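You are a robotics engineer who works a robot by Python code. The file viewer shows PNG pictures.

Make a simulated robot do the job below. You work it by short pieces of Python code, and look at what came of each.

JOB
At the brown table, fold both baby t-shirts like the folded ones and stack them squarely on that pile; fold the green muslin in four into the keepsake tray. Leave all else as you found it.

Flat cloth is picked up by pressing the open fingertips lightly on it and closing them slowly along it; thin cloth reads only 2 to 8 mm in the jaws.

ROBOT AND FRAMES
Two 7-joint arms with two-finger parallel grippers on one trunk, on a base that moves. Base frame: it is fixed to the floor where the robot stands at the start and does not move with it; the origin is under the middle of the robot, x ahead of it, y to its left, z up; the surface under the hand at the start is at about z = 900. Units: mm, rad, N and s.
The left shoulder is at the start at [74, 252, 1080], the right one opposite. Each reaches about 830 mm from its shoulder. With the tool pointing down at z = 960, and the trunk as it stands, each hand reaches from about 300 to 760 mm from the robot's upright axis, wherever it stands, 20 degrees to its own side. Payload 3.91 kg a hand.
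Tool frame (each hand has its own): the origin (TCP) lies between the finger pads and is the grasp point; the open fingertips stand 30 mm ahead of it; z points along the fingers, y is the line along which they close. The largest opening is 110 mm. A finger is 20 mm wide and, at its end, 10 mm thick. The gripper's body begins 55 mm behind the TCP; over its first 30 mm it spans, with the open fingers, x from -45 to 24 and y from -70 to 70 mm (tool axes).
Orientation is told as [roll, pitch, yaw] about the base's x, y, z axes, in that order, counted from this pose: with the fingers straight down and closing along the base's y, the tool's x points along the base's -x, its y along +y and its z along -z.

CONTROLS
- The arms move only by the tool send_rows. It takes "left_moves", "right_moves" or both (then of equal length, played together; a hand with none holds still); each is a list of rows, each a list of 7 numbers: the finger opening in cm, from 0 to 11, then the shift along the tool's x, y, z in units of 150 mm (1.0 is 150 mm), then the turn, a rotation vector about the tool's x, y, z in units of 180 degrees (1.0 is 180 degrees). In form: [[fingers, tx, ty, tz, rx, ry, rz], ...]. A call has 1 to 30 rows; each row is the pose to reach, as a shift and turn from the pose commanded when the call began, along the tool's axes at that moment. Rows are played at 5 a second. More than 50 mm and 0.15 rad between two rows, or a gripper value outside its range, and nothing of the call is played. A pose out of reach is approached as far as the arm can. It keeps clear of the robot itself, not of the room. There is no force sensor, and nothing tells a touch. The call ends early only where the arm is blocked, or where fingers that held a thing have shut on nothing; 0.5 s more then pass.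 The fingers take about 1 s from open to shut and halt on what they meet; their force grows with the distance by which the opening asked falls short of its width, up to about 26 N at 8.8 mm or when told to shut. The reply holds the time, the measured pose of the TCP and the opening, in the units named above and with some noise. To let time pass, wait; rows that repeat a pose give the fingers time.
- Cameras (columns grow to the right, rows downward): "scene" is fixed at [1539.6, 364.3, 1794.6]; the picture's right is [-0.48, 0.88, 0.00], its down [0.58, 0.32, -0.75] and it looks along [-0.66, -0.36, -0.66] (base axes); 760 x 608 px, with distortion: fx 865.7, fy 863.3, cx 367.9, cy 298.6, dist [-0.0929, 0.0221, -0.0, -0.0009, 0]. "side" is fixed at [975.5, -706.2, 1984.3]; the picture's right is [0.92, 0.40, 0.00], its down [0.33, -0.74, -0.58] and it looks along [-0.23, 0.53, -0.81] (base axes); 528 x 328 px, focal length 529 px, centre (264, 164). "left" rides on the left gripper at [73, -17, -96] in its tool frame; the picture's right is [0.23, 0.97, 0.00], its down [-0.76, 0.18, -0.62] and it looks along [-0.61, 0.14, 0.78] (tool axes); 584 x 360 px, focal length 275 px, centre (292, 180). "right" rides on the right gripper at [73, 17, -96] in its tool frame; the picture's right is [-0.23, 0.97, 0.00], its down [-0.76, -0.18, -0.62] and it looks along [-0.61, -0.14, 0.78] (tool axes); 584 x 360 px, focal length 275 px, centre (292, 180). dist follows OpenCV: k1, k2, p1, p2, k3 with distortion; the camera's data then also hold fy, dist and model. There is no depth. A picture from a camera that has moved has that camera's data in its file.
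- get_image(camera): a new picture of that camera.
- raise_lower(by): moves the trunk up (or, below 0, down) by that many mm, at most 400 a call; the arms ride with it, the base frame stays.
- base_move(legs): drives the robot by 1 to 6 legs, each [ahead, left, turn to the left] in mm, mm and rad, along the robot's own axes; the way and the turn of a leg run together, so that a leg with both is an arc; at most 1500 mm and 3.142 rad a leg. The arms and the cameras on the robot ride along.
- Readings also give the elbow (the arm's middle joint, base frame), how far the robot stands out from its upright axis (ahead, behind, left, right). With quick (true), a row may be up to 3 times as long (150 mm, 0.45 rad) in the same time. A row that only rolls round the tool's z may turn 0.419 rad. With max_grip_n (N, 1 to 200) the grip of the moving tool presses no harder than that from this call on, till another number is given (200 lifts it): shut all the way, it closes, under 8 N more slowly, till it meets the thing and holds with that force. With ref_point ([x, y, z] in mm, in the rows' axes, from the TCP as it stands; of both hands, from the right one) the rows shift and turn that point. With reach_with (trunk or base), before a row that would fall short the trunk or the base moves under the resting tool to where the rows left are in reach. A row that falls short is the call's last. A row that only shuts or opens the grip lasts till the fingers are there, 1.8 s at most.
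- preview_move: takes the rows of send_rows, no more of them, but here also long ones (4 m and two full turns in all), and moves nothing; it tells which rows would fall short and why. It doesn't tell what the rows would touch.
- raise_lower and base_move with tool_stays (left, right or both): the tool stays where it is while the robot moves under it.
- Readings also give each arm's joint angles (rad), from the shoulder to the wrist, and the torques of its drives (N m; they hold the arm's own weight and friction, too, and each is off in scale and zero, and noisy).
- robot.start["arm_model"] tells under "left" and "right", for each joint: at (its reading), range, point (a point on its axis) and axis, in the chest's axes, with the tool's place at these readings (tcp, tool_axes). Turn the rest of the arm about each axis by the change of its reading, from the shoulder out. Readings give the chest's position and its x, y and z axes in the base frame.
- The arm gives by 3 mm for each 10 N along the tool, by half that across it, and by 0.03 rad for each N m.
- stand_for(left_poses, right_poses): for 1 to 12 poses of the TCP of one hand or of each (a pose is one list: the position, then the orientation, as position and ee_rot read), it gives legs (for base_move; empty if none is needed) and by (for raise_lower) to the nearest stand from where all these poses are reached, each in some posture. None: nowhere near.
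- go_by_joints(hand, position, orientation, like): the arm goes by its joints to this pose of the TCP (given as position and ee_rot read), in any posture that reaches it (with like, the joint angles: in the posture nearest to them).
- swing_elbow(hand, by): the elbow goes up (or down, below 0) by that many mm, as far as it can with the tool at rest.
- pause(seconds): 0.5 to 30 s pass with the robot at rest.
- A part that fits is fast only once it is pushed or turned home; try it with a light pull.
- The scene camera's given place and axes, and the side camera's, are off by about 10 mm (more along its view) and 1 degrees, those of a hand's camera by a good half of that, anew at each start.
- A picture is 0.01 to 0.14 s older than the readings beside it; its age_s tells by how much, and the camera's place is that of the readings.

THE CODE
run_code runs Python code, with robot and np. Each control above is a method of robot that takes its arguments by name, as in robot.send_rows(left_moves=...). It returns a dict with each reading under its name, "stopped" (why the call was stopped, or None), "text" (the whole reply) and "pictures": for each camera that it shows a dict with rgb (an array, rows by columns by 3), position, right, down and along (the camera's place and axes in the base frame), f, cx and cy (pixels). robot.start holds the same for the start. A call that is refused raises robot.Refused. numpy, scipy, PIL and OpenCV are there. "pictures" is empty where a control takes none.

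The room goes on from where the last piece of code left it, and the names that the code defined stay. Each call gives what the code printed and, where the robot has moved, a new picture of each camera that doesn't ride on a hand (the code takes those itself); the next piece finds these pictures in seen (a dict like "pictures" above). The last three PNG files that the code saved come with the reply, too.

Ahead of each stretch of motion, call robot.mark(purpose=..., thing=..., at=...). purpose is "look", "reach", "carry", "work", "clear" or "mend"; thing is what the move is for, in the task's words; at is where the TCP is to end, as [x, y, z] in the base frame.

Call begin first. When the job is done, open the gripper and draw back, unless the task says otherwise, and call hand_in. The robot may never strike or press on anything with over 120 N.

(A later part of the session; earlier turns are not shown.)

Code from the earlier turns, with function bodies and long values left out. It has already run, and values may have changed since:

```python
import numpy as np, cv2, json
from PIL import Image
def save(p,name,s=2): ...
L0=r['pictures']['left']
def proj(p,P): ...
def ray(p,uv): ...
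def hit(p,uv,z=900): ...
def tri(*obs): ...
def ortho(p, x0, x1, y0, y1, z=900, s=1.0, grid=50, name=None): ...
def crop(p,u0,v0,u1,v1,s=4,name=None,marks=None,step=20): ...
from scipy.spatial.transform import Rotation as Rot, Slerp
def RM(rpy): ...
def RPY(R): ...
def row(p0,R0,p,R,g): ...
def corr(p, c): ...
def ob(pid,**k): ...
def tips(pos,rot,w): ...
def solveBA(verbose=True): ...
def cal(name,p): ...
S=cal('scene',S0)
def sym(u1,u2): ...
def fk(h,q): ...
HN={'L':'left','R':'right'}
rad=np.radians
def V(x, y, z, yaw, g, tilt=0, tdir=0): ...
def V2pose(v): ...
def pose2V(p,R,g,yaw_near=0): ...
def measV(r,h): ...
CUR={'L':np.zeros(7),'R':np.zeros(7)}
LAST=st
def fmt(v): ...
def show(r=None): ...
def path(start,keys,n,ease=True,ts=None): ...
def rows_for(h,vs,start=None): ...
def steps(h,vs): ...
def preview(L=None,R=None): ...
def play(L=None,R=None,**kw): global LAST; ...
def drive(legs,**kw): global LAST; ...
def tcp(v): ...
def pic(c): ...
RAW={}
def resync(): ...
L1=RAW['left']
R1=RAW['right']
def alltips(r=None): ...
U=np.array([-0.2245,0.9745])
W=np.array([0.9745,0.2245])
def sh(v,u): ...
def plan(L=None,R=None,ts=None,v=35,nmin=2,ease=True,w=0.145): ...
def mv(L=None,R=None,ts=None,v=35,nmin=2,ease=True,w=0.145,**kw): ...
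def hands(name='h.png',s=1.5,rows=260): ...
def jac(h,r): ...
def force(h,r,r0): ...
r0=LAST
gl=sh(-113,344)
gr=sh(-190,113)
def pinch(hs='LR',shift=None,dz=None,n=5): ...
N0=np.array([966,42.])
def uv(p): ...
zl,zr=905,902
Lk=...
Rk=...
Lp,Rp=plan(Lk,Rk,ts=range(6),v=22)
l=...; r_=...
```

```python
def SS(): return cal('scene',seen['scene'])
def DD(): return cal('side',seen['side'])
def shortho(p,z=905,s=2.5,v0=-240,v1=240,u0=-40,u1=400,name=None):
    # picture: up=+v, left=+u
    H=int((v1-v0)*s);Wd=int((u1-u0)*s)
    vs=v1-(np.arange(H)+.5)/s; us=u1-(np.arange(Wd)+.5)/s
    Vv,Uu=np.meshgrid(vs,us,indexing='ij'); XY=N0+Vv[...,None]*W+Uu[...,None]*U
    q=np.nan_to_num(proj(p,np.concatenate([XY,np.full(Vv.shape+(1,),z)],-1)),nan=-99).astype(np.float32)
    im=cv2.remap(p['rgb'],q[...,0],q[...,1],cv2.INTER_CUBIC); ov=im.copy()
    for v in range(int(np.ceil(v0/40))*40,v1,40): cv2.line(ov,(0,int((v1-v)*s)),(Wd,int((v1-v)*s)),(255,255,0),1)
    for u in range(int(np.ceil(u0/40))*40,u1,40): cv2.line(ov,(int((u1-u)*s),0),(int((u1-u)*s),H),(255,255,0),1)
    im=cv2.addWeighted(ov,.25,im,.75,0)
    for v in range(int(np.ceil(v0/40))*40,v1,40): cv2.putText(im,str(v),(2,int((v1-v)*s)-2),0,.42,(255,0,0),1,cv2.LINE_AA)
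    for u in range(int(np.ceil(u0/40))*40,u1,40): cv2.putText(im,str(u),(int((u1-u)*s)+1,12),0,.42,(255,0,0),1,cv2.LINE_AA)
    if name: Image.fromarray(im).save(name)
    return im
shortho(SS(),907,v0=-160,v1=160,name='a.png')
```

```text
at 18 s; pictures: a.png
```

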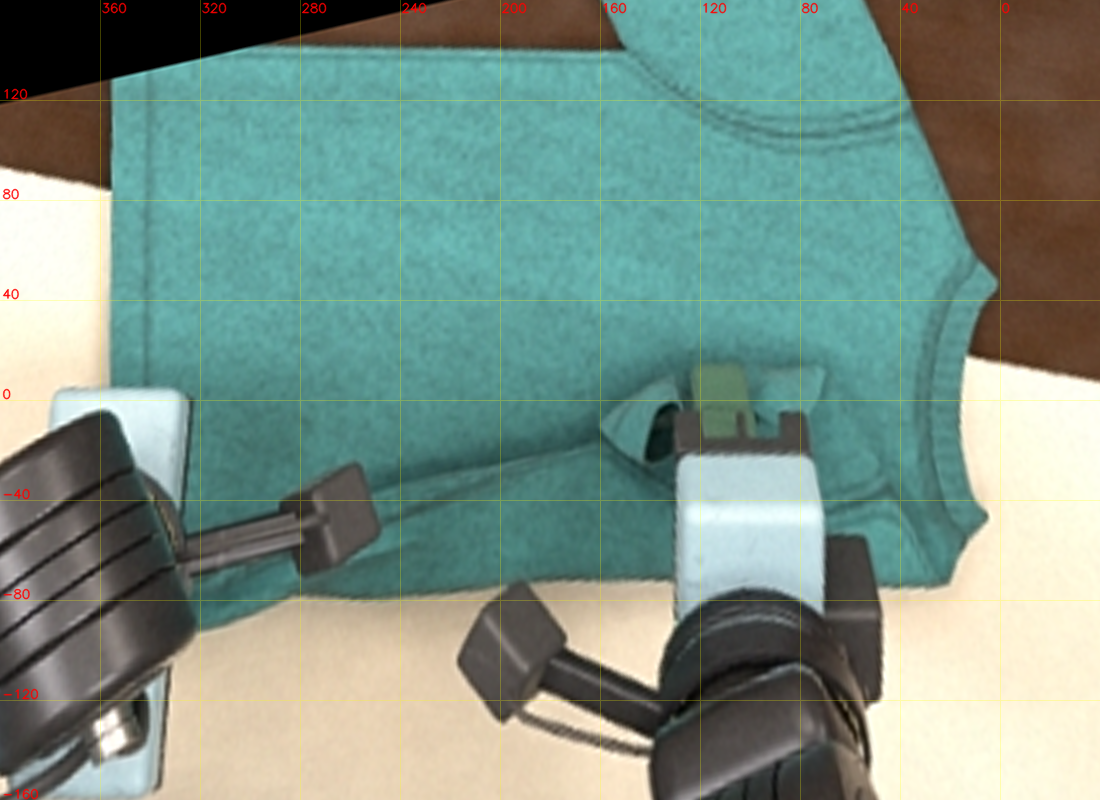

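```python
robot.mark(purpose='clear',thing='teal baby t-shirt',at=tcp(V(*sh(40,344),1000,130,30)))
Lk=[V(*sh(-52,344),920,103,0,42,193),V(*sh(-52,344),921,103,16,42,193),V(*sh(-51,344),921,103,16,42,193),V(*sh(-40,344),922,103,16,40,193),V(*sh(-26,344),924,103,16,35,193),V(*sh(-12,344),930,103,18,28,193)]
Rk=[V(*sh(18,113),916,-77,0),V(*sh(20,113),916,-77,20),V(*sh(24,113),916,-77,24),V(*sh(38,113),917,-77,24),V(*sh(54,113),919,-77,24),V(*sh(68,113),926,-77,24)]
Lp=Lk+path(Lk[-1],[V(*sh(30,344),975,125,30,5,193),V(*sh(60,344),1000,150,32,10,13)],11);Rp=Rk+path(Rk[-1],[V(*sh(90,113),975,-100,30,15,13),V(*sh(110,113),1000,-125,32,28,13)],11)
play(Lp,Rp);show();l,r_=hands(rows=300);shortho(SS(),907,v0=-160,v1=160,s=2,name='a.png')
```

```text
t 21.5 stopped None base [306.2, 315.4, 0.0] chest [367.4, 314.9, 1090.3]
  L tip(947.9,389.5,1001.3) yaw 150.0 tilt 10.1@12 g 30.4 err [ 0.6 -1.2  1.3] q [2.62, 0.15, -2.05, 1.13, -1.11, 1.39, 0.32] tq [21.88, 0.25, 6.05, -4.11, -0.33, 0.05, -0.05]
  R tip(1047.3,176.3,999.4) yaw -125.2 tilt 28.1@13 g 32.8 err [-0.6 -0.5 -0.6] q [2.48, 0.34, -1.9, 1.08, -1.4, 1.12, -0.22] tq [20.7, 0.61, 7.81, -2.38, 0.0, -0.42, -0.06]
at 21 s; pictures: scene, side, h.png, a.png
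```

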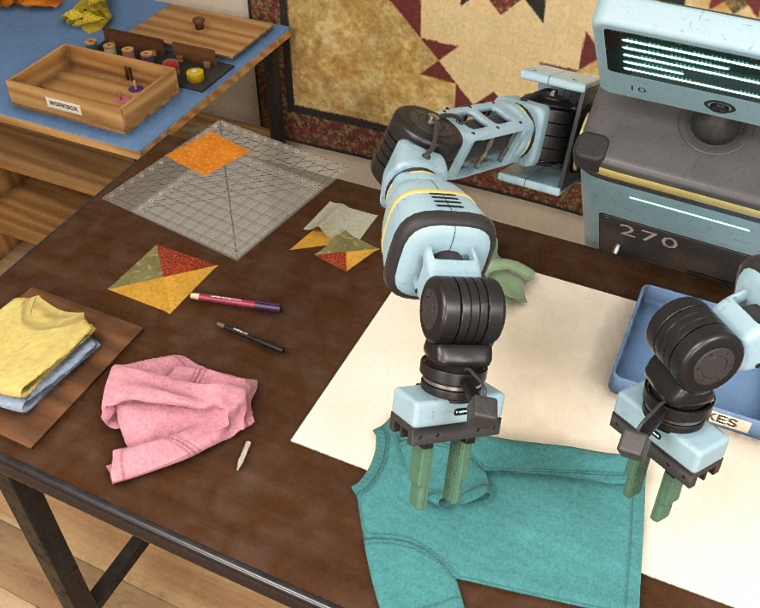

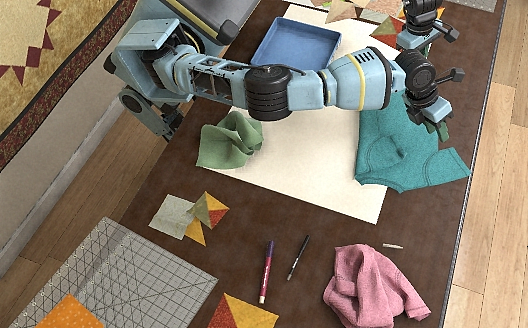

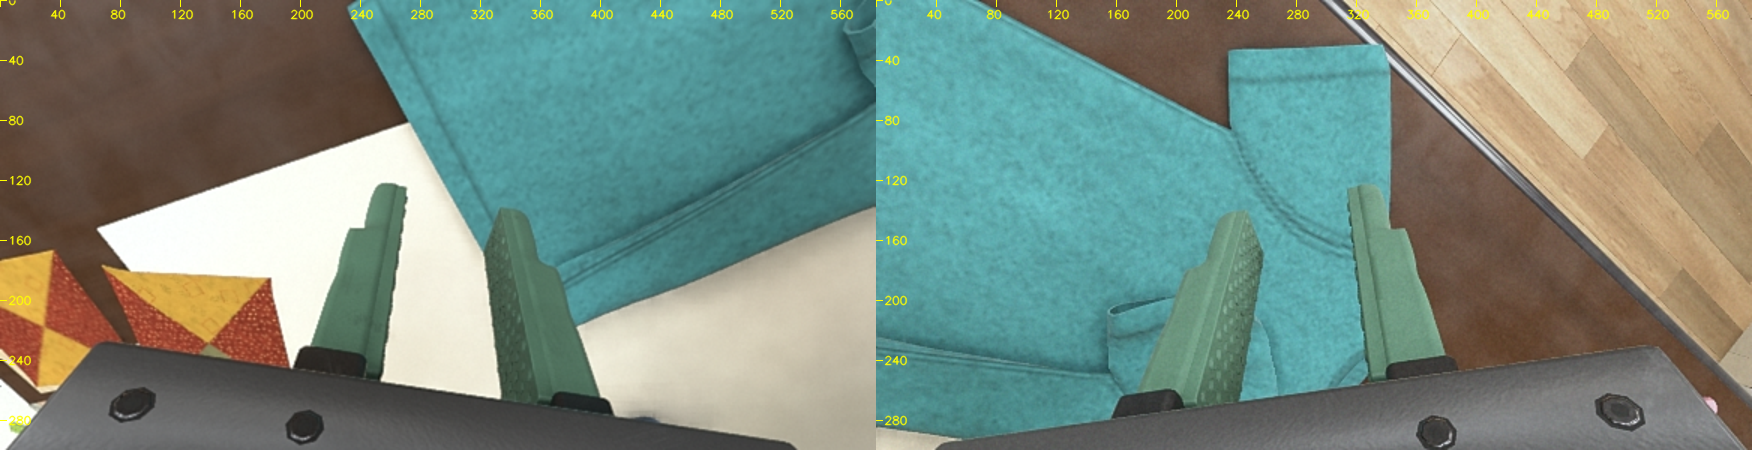

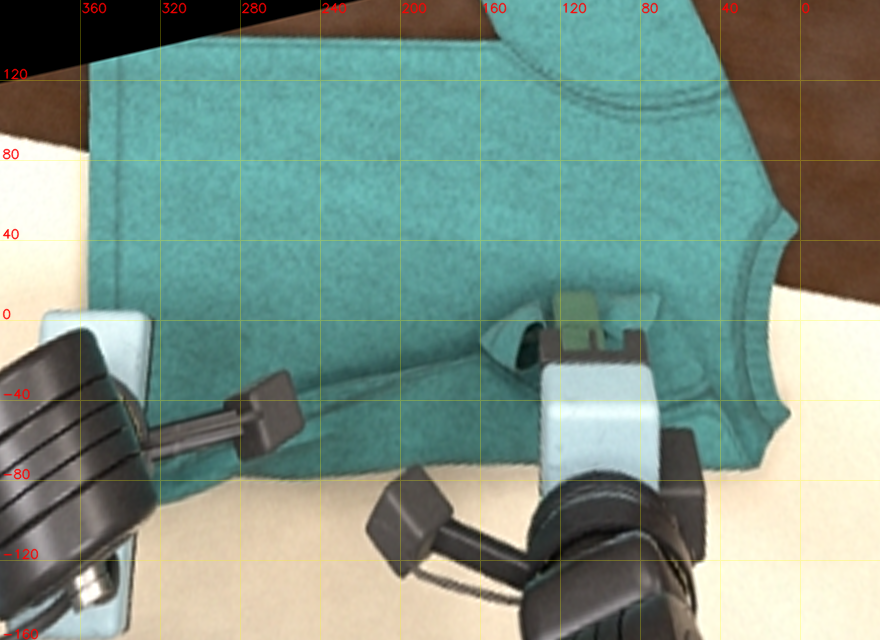

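```python
print([ (hit(r_,q,904)[:2].round(0),uv(hit(r_,q,904))) for q in [(234,33),(338,29),(236,86),(342,160)]])
print([ (hit(l,q,904)[:2].round(0),uv(hit(l,q,904))) for q in [(231,4),(274,81),(384,217)]])
shortho(SS(),907,v0=-120,v1=200,s=2,name='a.png')
Dp=hit(r_,(338,29),904)[:2]; e1=Dp-hit(r_,(342,160),904)[:2]; e1/=np.linalg.norm(e1); e2=np.array([-e1[1],e1[0]])
print(e1)
gr=Dp-22*e1+13*e2; gl=sh(124,343); print(gr,gl)
Lk=[V(*gl,935,103,32,24,-77),V(*gl,912,103,32,24,-77)]
Rk=[V(*gr,935,-152,32,40,28),V(*gr,912,-152,32,40,28)]
Lp,Rp=plan(Lk,Rk,ts=[0,6,8],v=25);print(len(Lp));preview(Lp,Rp)
```

```text
[(array([1093.,  242.]), array([168.2, 166.3])), (array([1153.,  180.]), array([213. ,  92.7])), (array([1062.,  217.]), array([132.8, 149.4])), (array([1072.,  104.]), array([116.8,  36.5]))]
[(array([1030.,  424.]), array([148.5, 357.9])), (array([971., 410.]), array([ 87.5, 357.9])), (array([815., 343.]), array([-79.8, 327.2]))]
[0.72792741 0.6856542 ]
[1127.8510385   174.56912594] [1009.8345  404.0915]
13
L max step [13.148  0.14 ]
R max step [14.168  0.089]
every row is in reach
at 21 s; pictures: scene, side, a.png
```

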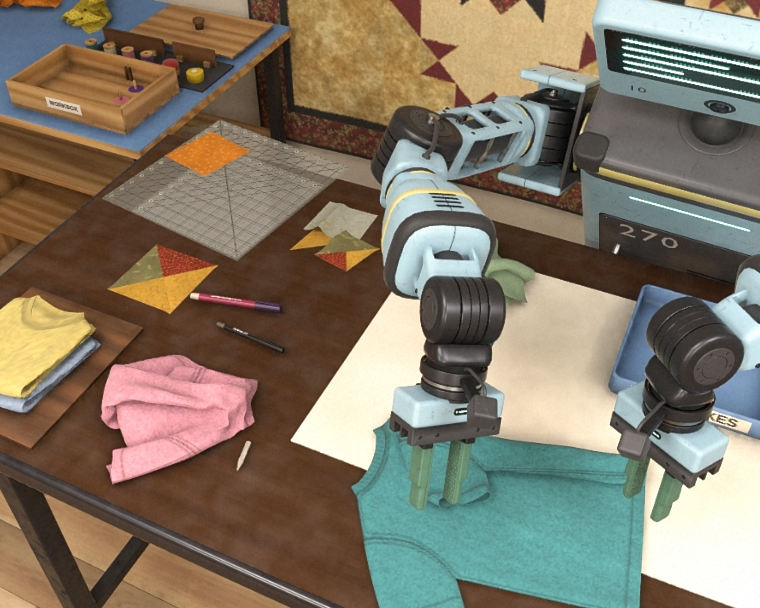

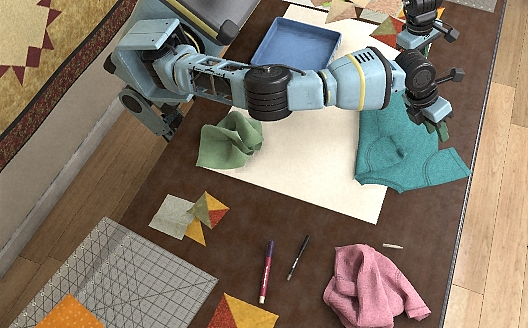

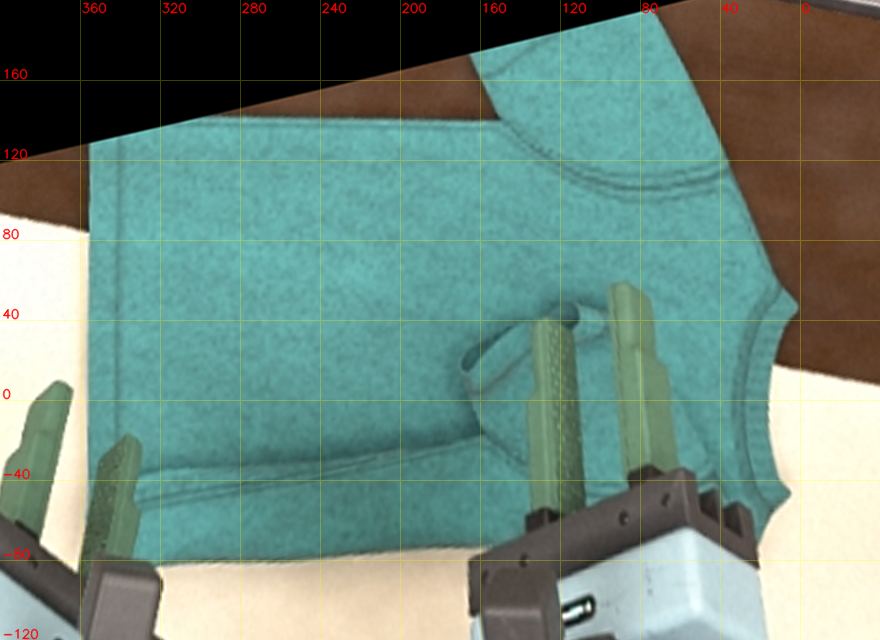

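```python
gr=Dp-18*e1+13*e2; gl=sh(127,338)
Lk=[V(*gl,940,103,32,22,-77),V(*gl,917,103,32,22,-77)]
Rk=[V(*gr,940,-152,32,40,28),V(*gr,917,-152,32,40,28)]
robot.mark(purpose='reach',thing='teal baby t-shirt: far sleeve and hem corner',at=tcp(Rk[-1]))
mv(Lk,Rk,ts=[0,6,8],v=25);show();l,r_=hands();r0=LAST
```

```text
t 24.5 stopped None base [306.2, 315.4, 0.0] chest [367.4, 315.0, 1090.6]
  L tip(1014.2,398.1,918.0) yaw 103.2 tilt 22.2@-77 g 30.4 err [ 0.3 -1.8  1. ] q [2.26, 0.2, -1.8, 0.74, -1.03, 1.29, -0.87] tq [24.96, -0.11, 6.11, -1.61, 0.15, -0.07, 0.03]
  R tip(1130.5,177.0,916.7) yaw -152.1 tilt 40.1@28 g 32.8 err [-0.3 -0.3 -0.3] q [2.19, 0.24, -1.78, 0.68, -1.32, 0.81, -0.09] tq [22.84, 0.6, 5.51, -0.98, 0.14, -0.66, 0.08]
at 24 s; pictures: scene, side, h.png
```

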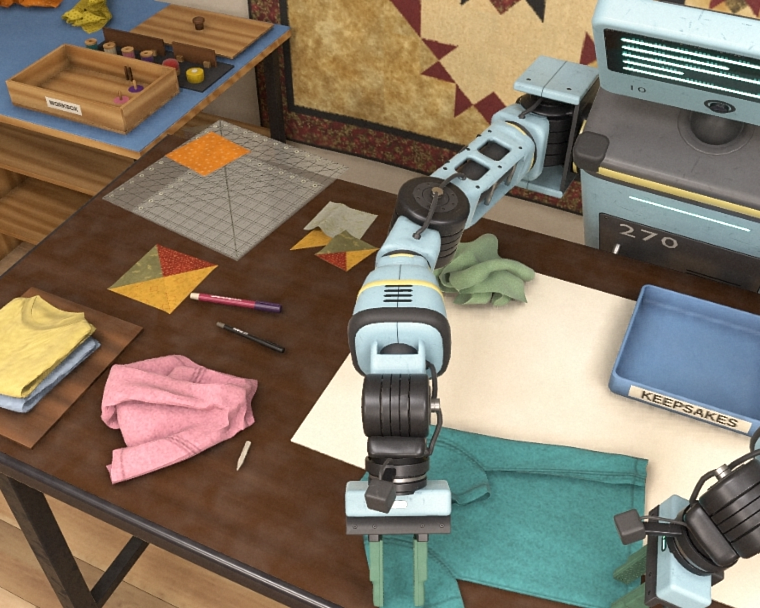

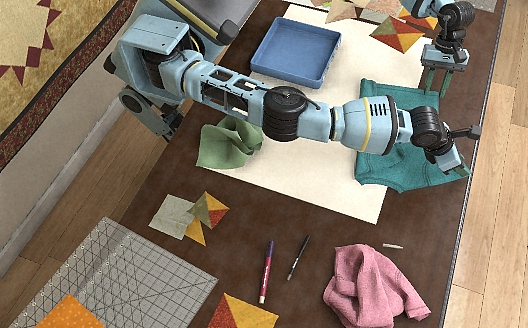

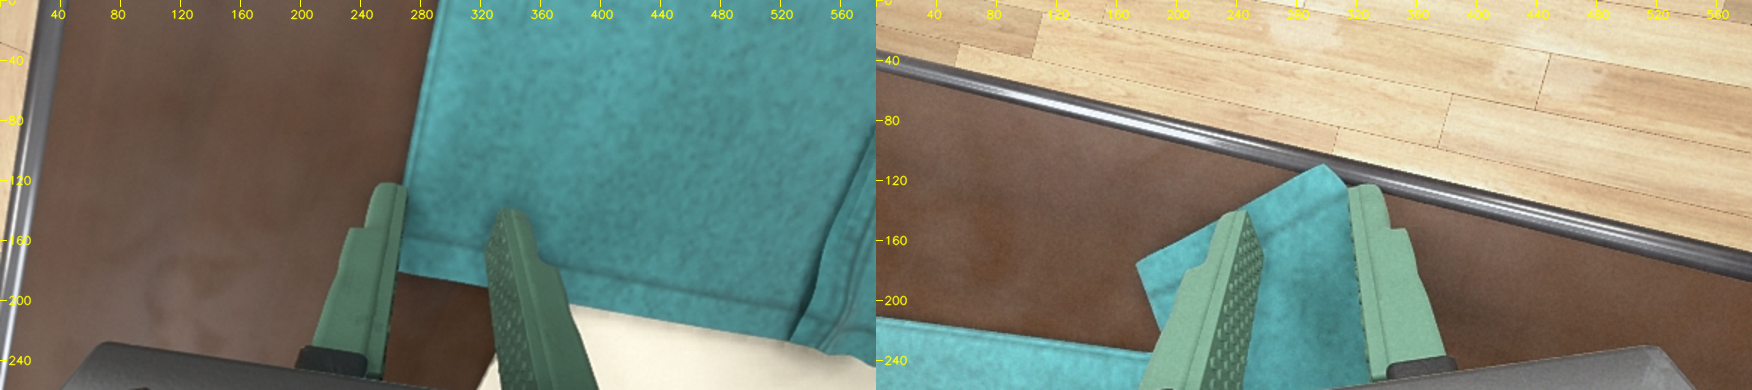

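```python
print([uv(hit(l,q,903)) for q in [(287,0),(272,120),(266,180),(323,190)]],[(hit(r_,q,903)[:2]-Dp).round(1) for q in [(300,109),(313,124)]])
gr=Dp-20*e1+10*e2; gl=sh(131,338)
mv([V(*gl,906,103,32,22,-77)],[V(*gr,906,-152,32,40,28)],v=5);show()
F=[force(h,LAST,r0) for h in 'LR'];print(F)
l,r_=hands()
```

```text
[array([146.6, 266.5]), array([142.4, 326.7]), array([139. , 362.2]), array([103.2, 361.8])] [array([-0.6, -1. ]), array([ -6.8, -10.9])]
t 25.7 stopped None base [306.2, 315.4, 0.0] chest [367.2, 315.1, 1090.6]
  L tip(1017.9,399.0,908.2) yaw 103.2 tilt 22.2@-77 g 30.5 err [ 0.1 -1.8  2.2] q [2.24, 0.19, -1.8, 0.7, -1.03, 1.28, -0.9] tq [23.72, -0.51, 5.34, -0.85, 0.02, -0.01, -0.04]
  R tip(1130.6,173.6,905.8) yaw -152.1 tilt 40.1@28 g 29.8 err [-0.8 -0.1 -0.2] q [2.17, 0.25, -1.78, 0.69, -1.33, 0.79, -0.09] tq [22.07, -0.22, 6.66, -1.56, 0.26, -0.6, 0.02]
[array([1. , 0.3, 2. ]), array([-3.9, -1.6,  1.3])]
at 26 s; pictures: scene, side, h.png
```

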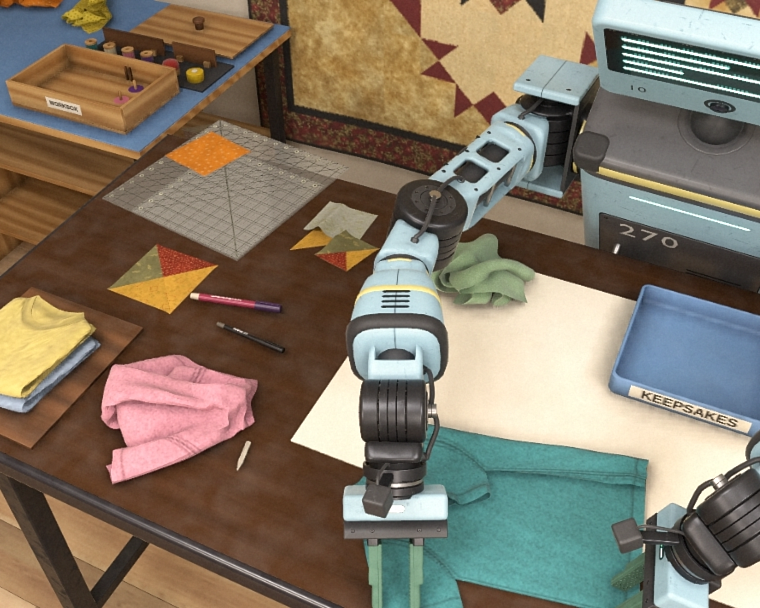

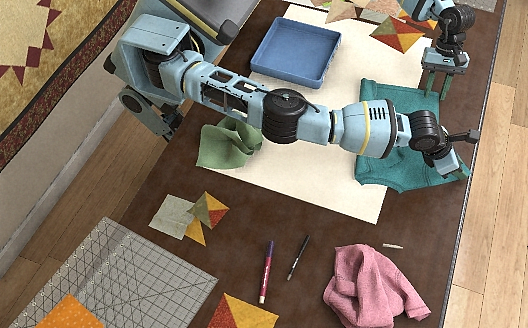

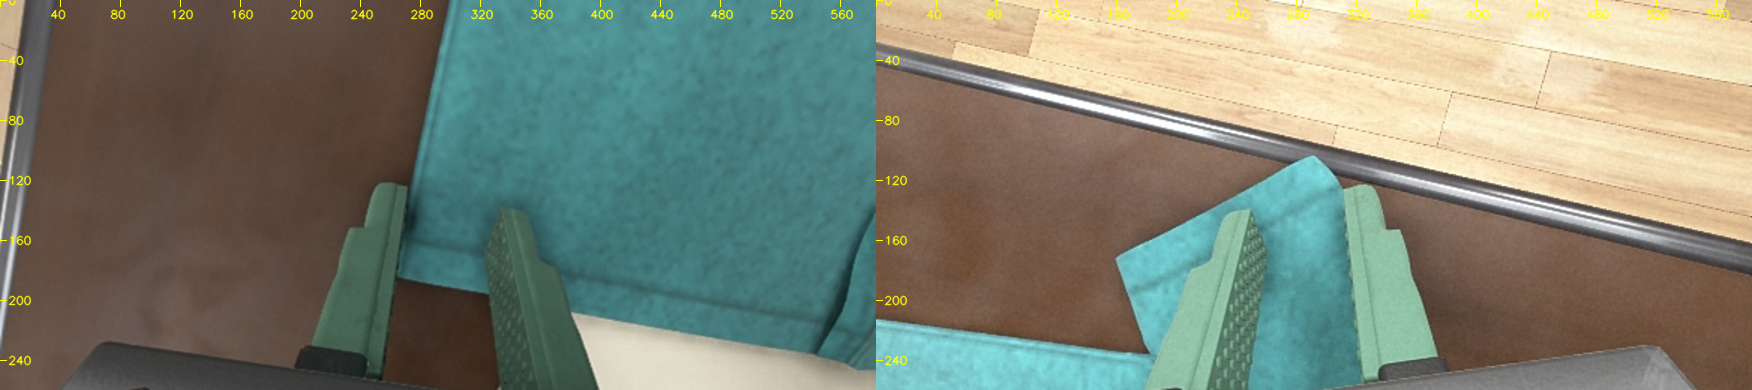

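```python
robot.mark(purpose='work',thing='teal baby t-shirt: pinch the far side',at=tcp(CUR['R']))
mv([V(*gl,903,103,32,22,-77)],[V(*gr,901.5,-152,32,40,28)],v=5);show();print([force(h,LAST,r0) for h in 'LR'])
pinch(shift={'L':-9*W,'R':8*np.array([np.cos(rad(118)),np.sin(rad(118))])},n=4);show()
l,r_=hands()
```

```text
t 26.7 stopped None base [306.2, 315.4, 0.0] chest [366.6, 315.0, 1090.7]
  L tip(1017.6,399.0,907.9) yaw 103.2 tilt 22.3@-77 g 30.4 err [-0.1 -1.8  4.9] q [2.24, 0.19, -1.8, 0.7, -1.03, 1.28, -0.9] tq [21.62, -0.77, 5.14, -0.6, -0.2, 0.29, -0.05]
  R tip(1130.5,174.1,904.7) yaw -152.2 tilt 40.4@28 g 29.7 err [-0.8  0.3  3.2] q [2.17, 0.25, -1.78, 0.68, -1.33, 0.79, -0.09] tq [19.2, 0.25, 4.84, -1.18, 0.1, 0.09, 0.01]
[array([1.2, 0.7, 4.9]), array([-2. , -0.6,  5.1])]
t 28.2 stopped None base [306.2, 315.3, 0.0] chest [366.5, 314.9, 1090.7]
  L tip(1009.5,397.0,908.0) yaw 103.1 tilt 22.6@-77 g 4.6 err [ 0.5 -1.8  5. ] q [2.25, 0.23, -1.81, 0.8, -1.04, 1.25, -0.85] tq [21.09, -0.77, 5.09, -0.74, -0.15, 0.44, 0.07]
  R tip(1127.1,179.9,905.0) yaw -152.4 tilt 40.6@28 g 4.3 err [-0.5 -0.9  3.5] q [2.17, 0.26, -1.79, 0.73, -1.34, 0.77, -0.05] tq [18.36, 0.47, 5.25, -0.36, 0.26, 0.16, 0.0]
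at 29 s; pictures: scene, side, h.png
```

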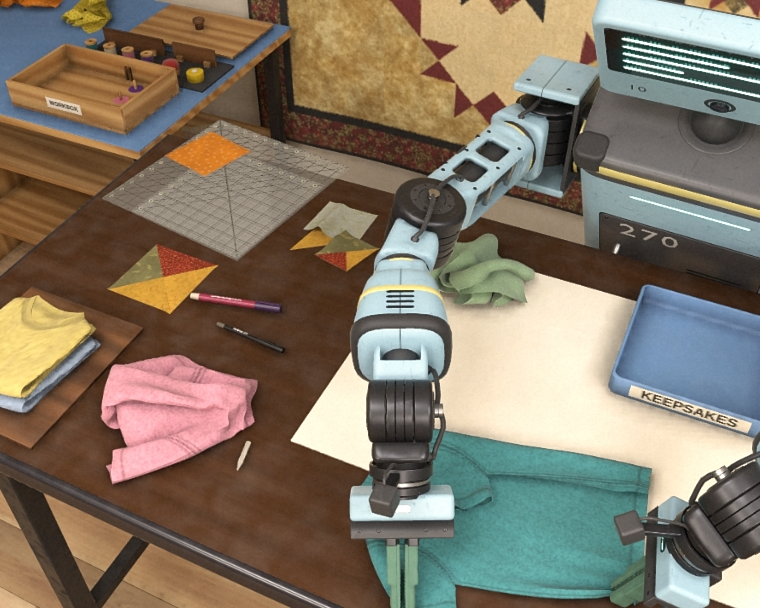

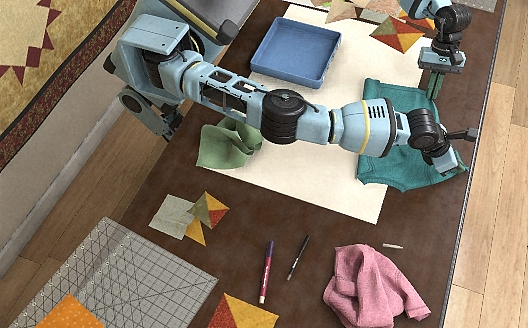

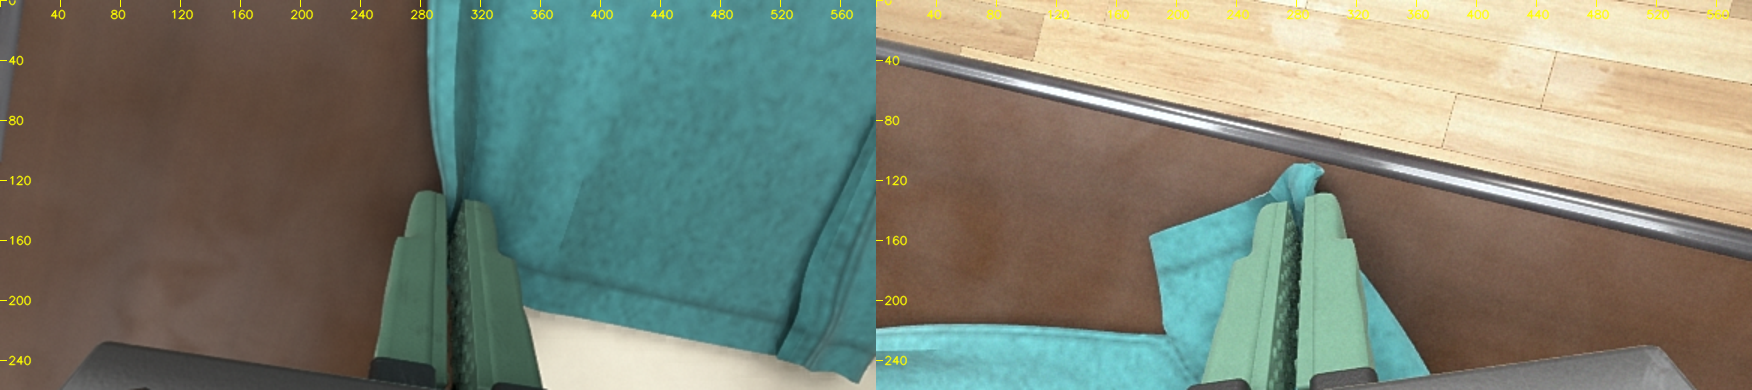

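```python
s_=SS()
print([uv(hit(s_,q,906)) for q in [(651,468),(560,448),(460,432),(356,490)]])
print(uv(CUR['L']),uv(CUR['R']))
def VT(x,y,z,yaw,g,*tl):
    v=V(x,y,z,yaw,g)
    for t,d in tl: v[3:5]+=V(0,0,0,0,0,t,d)[3:5]
    return v
Lk=[VT(*sh(118,339),922,103,0,(22,-77)),VT(*sh(102,340),938,103,0,(22,-77),(10,13)),VT(*sh(82,341),941,103,0,(20,-77),(20,13)),VT(*sh(62,342),934,103,0,(18,-77),(30,13)),VT(*sh(47,342),924,103,0,(15,-77),(38,13))]
Rk=[V(*sh(168,99),950,-138,0,36,28),V(*sh(120,99),986,-112,0,26,35),V(*sh(60,99),986,-85,0,16,50),V(*sh(10,99),955,-60,0,10,90),V(*sh(-12,99),922,-45,0,10,130)]
Lp,Rp=plan(Lk,Rk,ts=range(6),v=24)
if preview(Lp,Rp):
    robot.mark(purpose='work',thing='teal baby t-shirt: fold the far side in',at=tcp(Rk[-1]))
    play(Lp,Rp);show();l,r_=hands();shortho(pic('scene'),907,v0=-120,v1=160,s=2,name='a.png')
```

```text
[array([-70.6, 363.2]), array([-75.8, 247. ]), array([-71.4, 116.6]), array([49.4,  7.9])]
[122. 338.] [188.7  99. ]
L max step [8.019 0.06 ]
R max step [17.24   0.142]
every row is in reach
t 33.6 stopped None base [306.2, 315.3, 0.0] chest [367.4, 314.9, 1090.7]
  L tip(934.9,382.8,925.8) yaw 102.8 tilt 41.2@-9 g 4.3 err [-0.1 -3.   1.8] q [2.59, 0.38, -2.13, 1.83, -2.01, 0.92, 0.34] tq [18.64, 0.83, 6.71, -2.72, -0.74, 0.88, -0.03]
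  R tip(931.2,136.5,922.8) yaw -44.8 tilt 10.6@128 g 2.9 err [-0.9  0.7  0.8] q [2.3, 0.45, -1.73, 1.1, -1.2, 1.58, -1.72] tq [20.02, 0.92, 7.44, -2.05, -0.22, 0.5, -0.08]
at 34 s; pictures: scene, side, h.png, a.png
```

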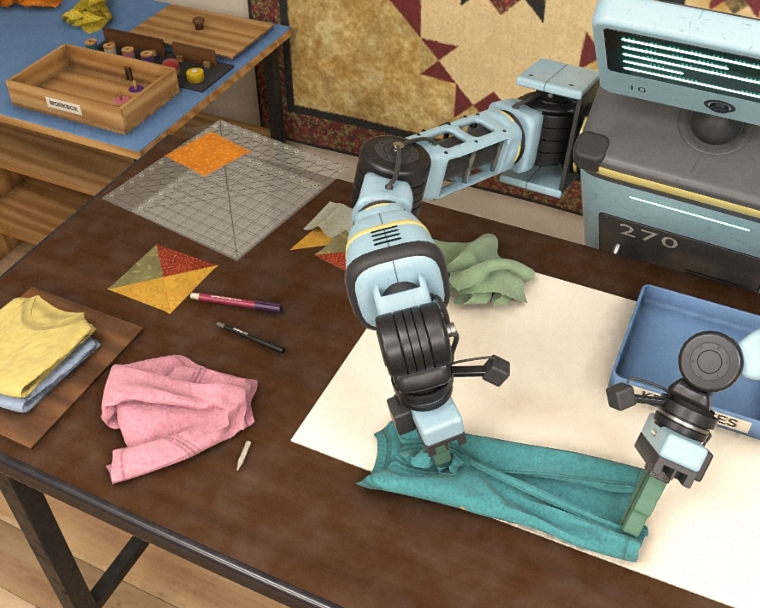

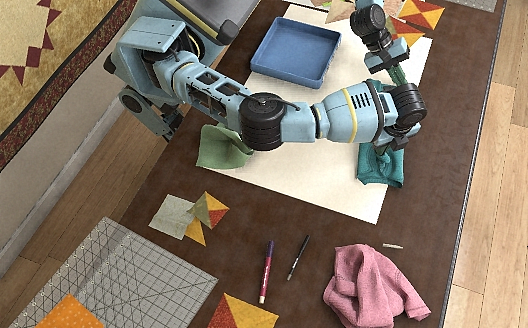

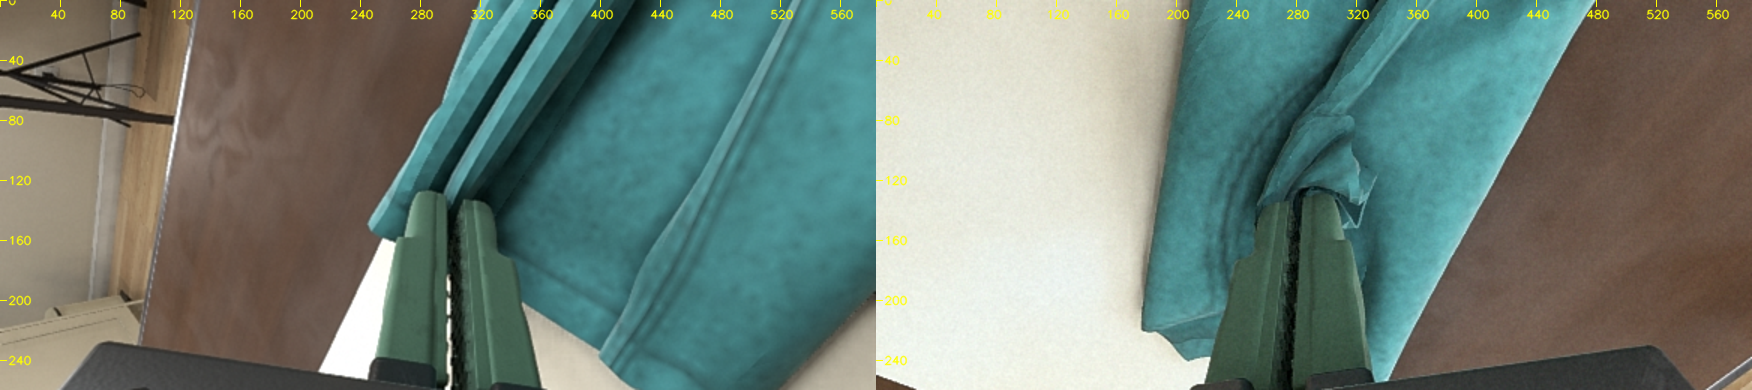

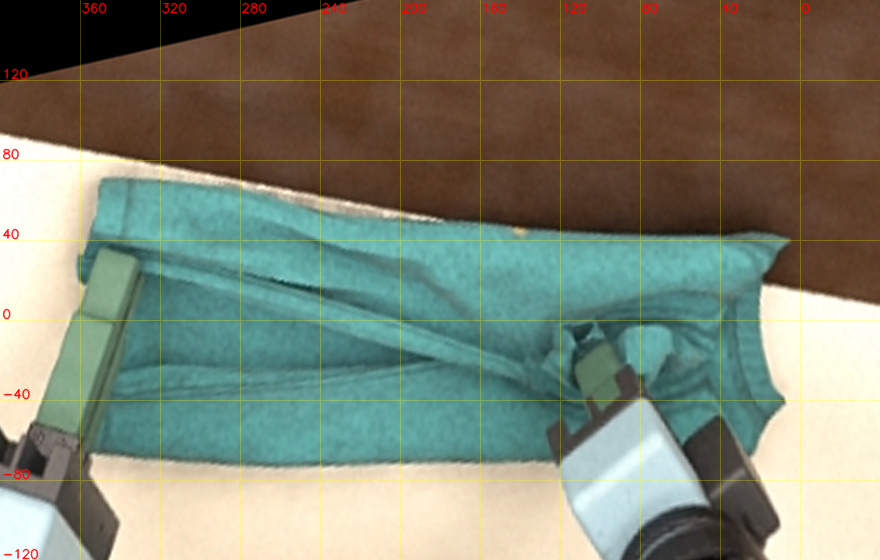

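```python
crop(SS(),345,400,545,530,6,'a.png'); crop(r_,140,0,500,260,3,'b.png')
```

```text
at 34 s; pictures: a.png, b.png
```

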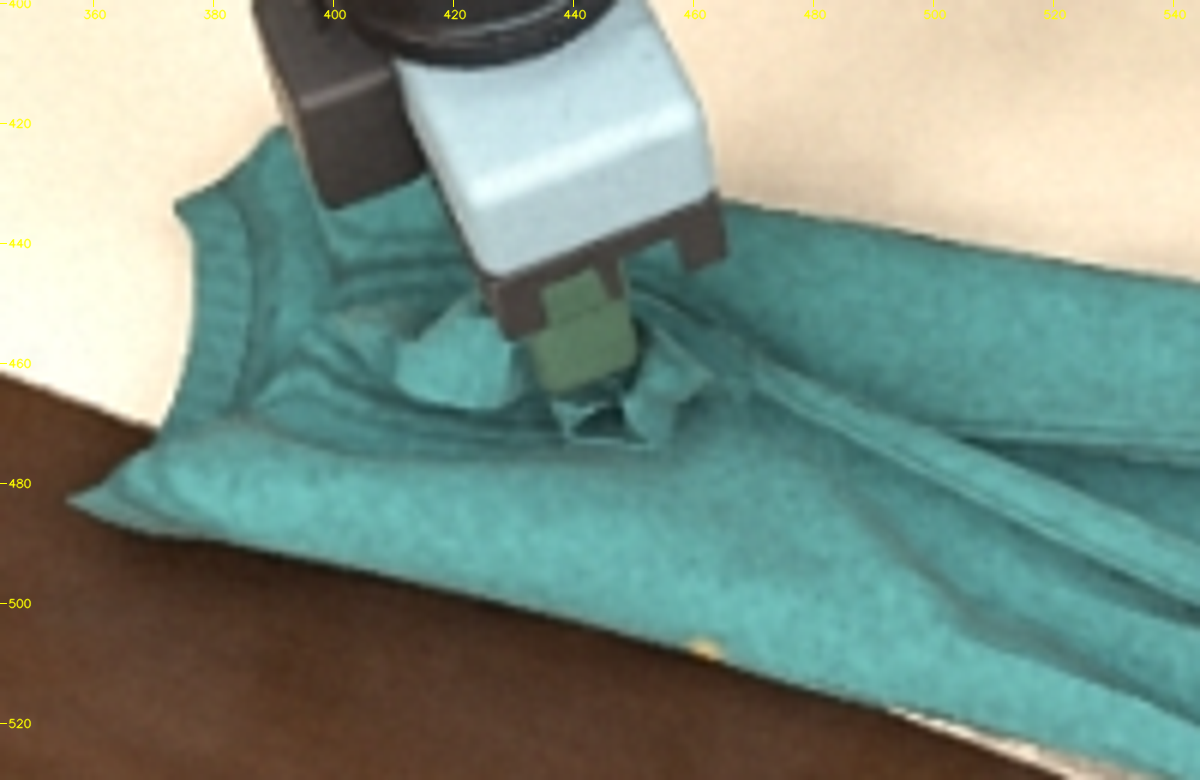

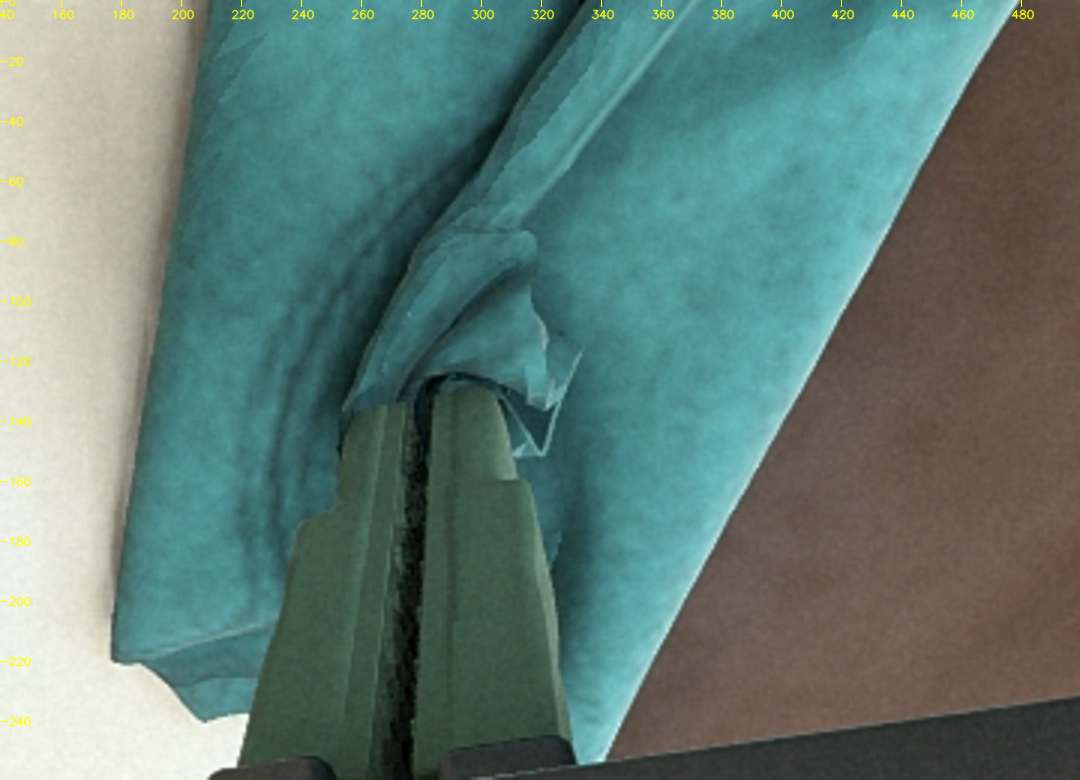

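```python
Lk=[VT(*sh(66,342),936,103,0,(17,-77),(32,13)),VT(*sh(88,342),944,103,0,(18,-77),(24,13)),VT(*sh(102,342),944,103,0,(18,-77),(20,13))]
Rk=[V(*sh(15,99),968,-60,0,12,80),V(*sh(62,99),1005,-80,0,18,40),V(*sh(112,99),1012,-100,0,26,25)]
Lp,Rp=plan(Lk,Rk,ts=range(4),v=22)
robot.mark(purpose='mend',thing='teal baby t-shirt: far fold rolled too far in',at=tcp(Rk[-1]))
play(Lp,Rp);show();l,r_=hands();shortho(pic('scene'),907,v0=-120,v1=160,s=2,name='a.png')
```

```text
t 36.3 stopped None base [306.2, 315.4, 0.0] chest [367.4, 315.1, 1091.0]
  L tip(988.9,396.7,945.8) yaw 103.1 tilt 27.4@-30 g 4.2 err [ 0.3 -1.4  1.8] q [2.47, 0.39, -1.96, 1.37, -1.39, 0.96, -0.38] tq [21.49, -0.6, 8.15, -2.48, -0.33, 0.05, -0.01]
  R tip(1052.6,164.3,1011.1) yaw -100.3 tilt 26.1@25 g 2.8 err [-0.3  0.7 -0.9] q [2.41, 0.34, -1.76, 0.94, -1.35, 1.22, -0.8] tq [21.31, 1.27, 7.09, -2.3, -0.19, -0.5, 0.13]
at 37 s; pictures: scene, side, h.png, a.png
```

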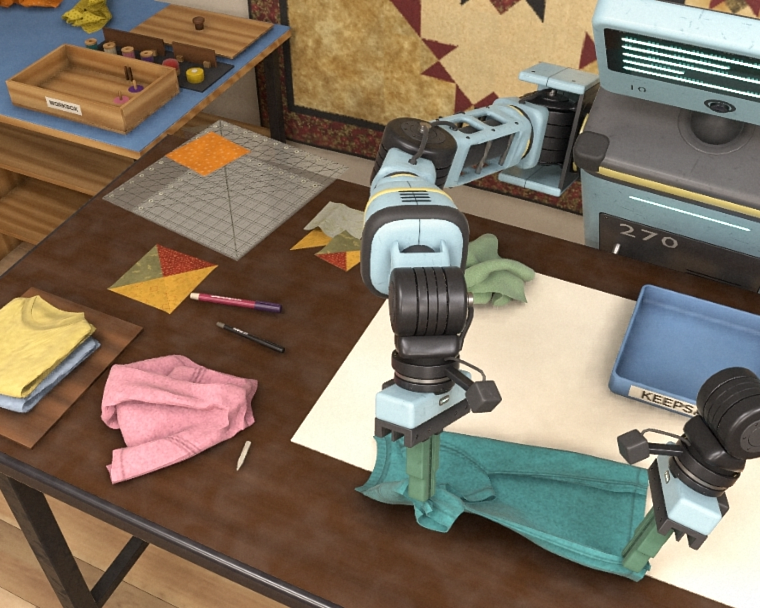

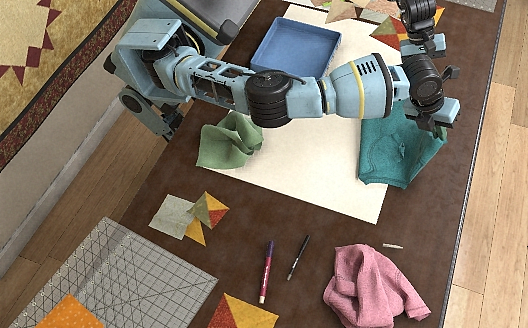

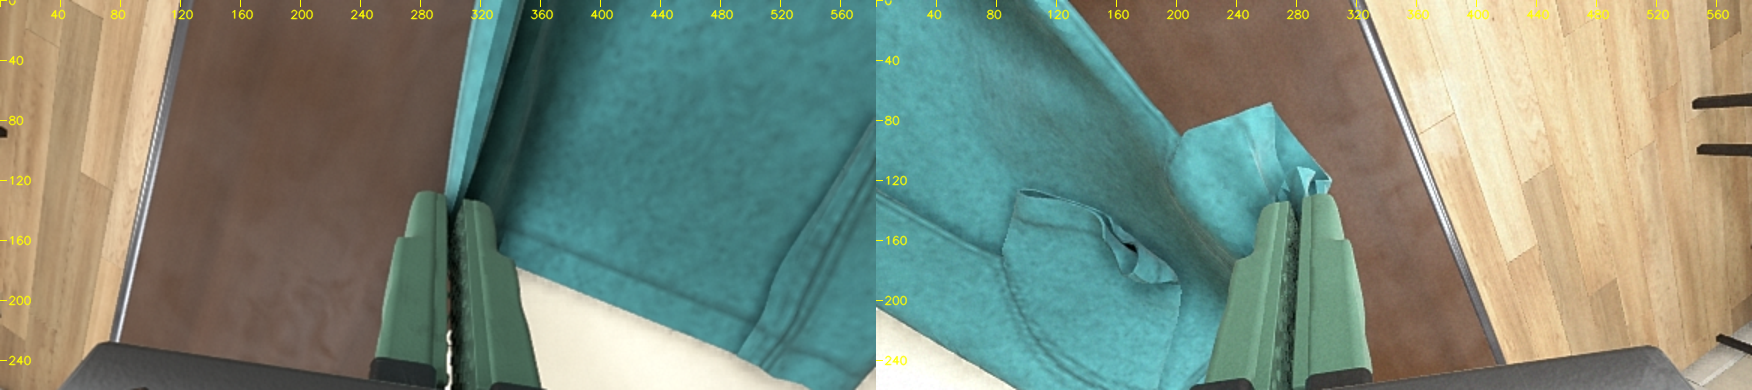

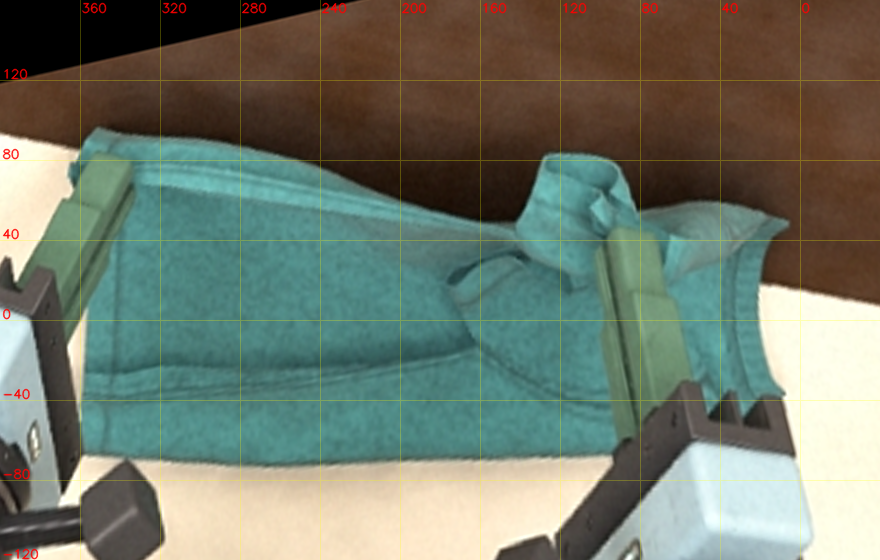

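```python
s_=SS();d_=DD()
crop(s_,345,440,545,560,5,'a.png'); crop(d_,350,80,470,200,7,'b.png')
for nm,a,b in [('armpit',(205,88),(465,512)),('E',(262,68),(447,531))]:
    X,e=tri((r_,a),(s_,b)); print(nm,X,e,uv(X),proj(d_,X))
```

```text
armpit [1028.4  207.3  979.6] [1.0, 1.0] [ 97.9 147.1] [431.28632195 129.32727957]
E [1062.2  201.6  984.3] [0.3, 0.3] [129.6 133.9] [445.08353944 134.127993  ]
at 37 s; pictures: a.png, b.png
```

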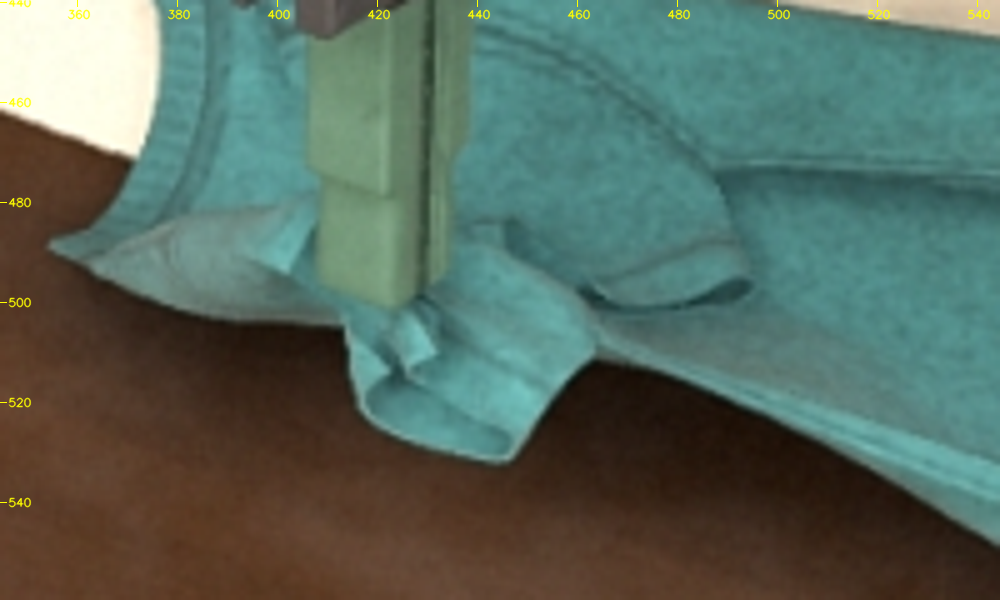

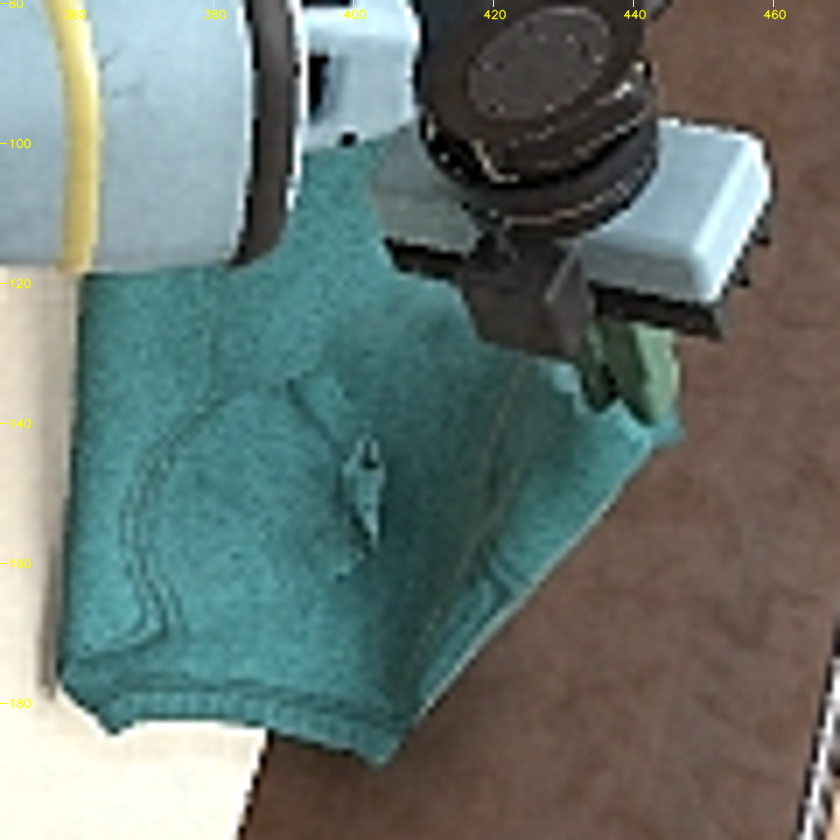

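```python
Lk=[VT(*sh(96,342),936,103,0,(18,-77),(24,13)),VT(*sh(78,342),934,103,0,(17,-77),(32,13)),VT(*sh(63,342),926,103,0,(15,-77),(38,13))]
Rk=[V(*sh(112,99),988,-100,0,32,22),V(*sh(84,99),980,-100,0,40,18),V(*sh(44,99),956,-100,0,46,14)]
Lp,Rp=plan(Lk,Rk,ts=range(4),v=14)
robot.mark(purpose='work',thing='teal baby t-shirt: fold the far side in',at=tcp(Rk[-1]))
play(Lp,Rp);show();l,r_=hands();shortho(pic('scene'),907,v0=-120,v1=160,s=2,name='a.png')
```

```text
t 39.4 stopped None base [306.2, 315.3, 0.0] chest [367.4, 314.8, 1090.3]
  L tip(951.3,388.1,927.6) yaw 102.9 tilt 41.1@-9 g 4.2 err [ 0.6 -1.3  1.6] q [2.57, 0.38, -2.11, 1.77, -1.99, 0.92, 0.27] tq [19.6, -1.25, 7.43, -2.5, -0.57, 0.28, 0.13]
  R tip(985.7,148.3,955.8) yaw -100.0 tilt 46.0@15 g 2.8 err [-1.  -0.1 -0.2] q [2.47, 0.7, -1.96, 1.77, -2.04, 0.85, -0.06] tq [16.78, -1.33, 9.06, -2.73, -0.33, -0.17, -0.04]
at 39 s; pictures: scene, side, h.png, a.png
```

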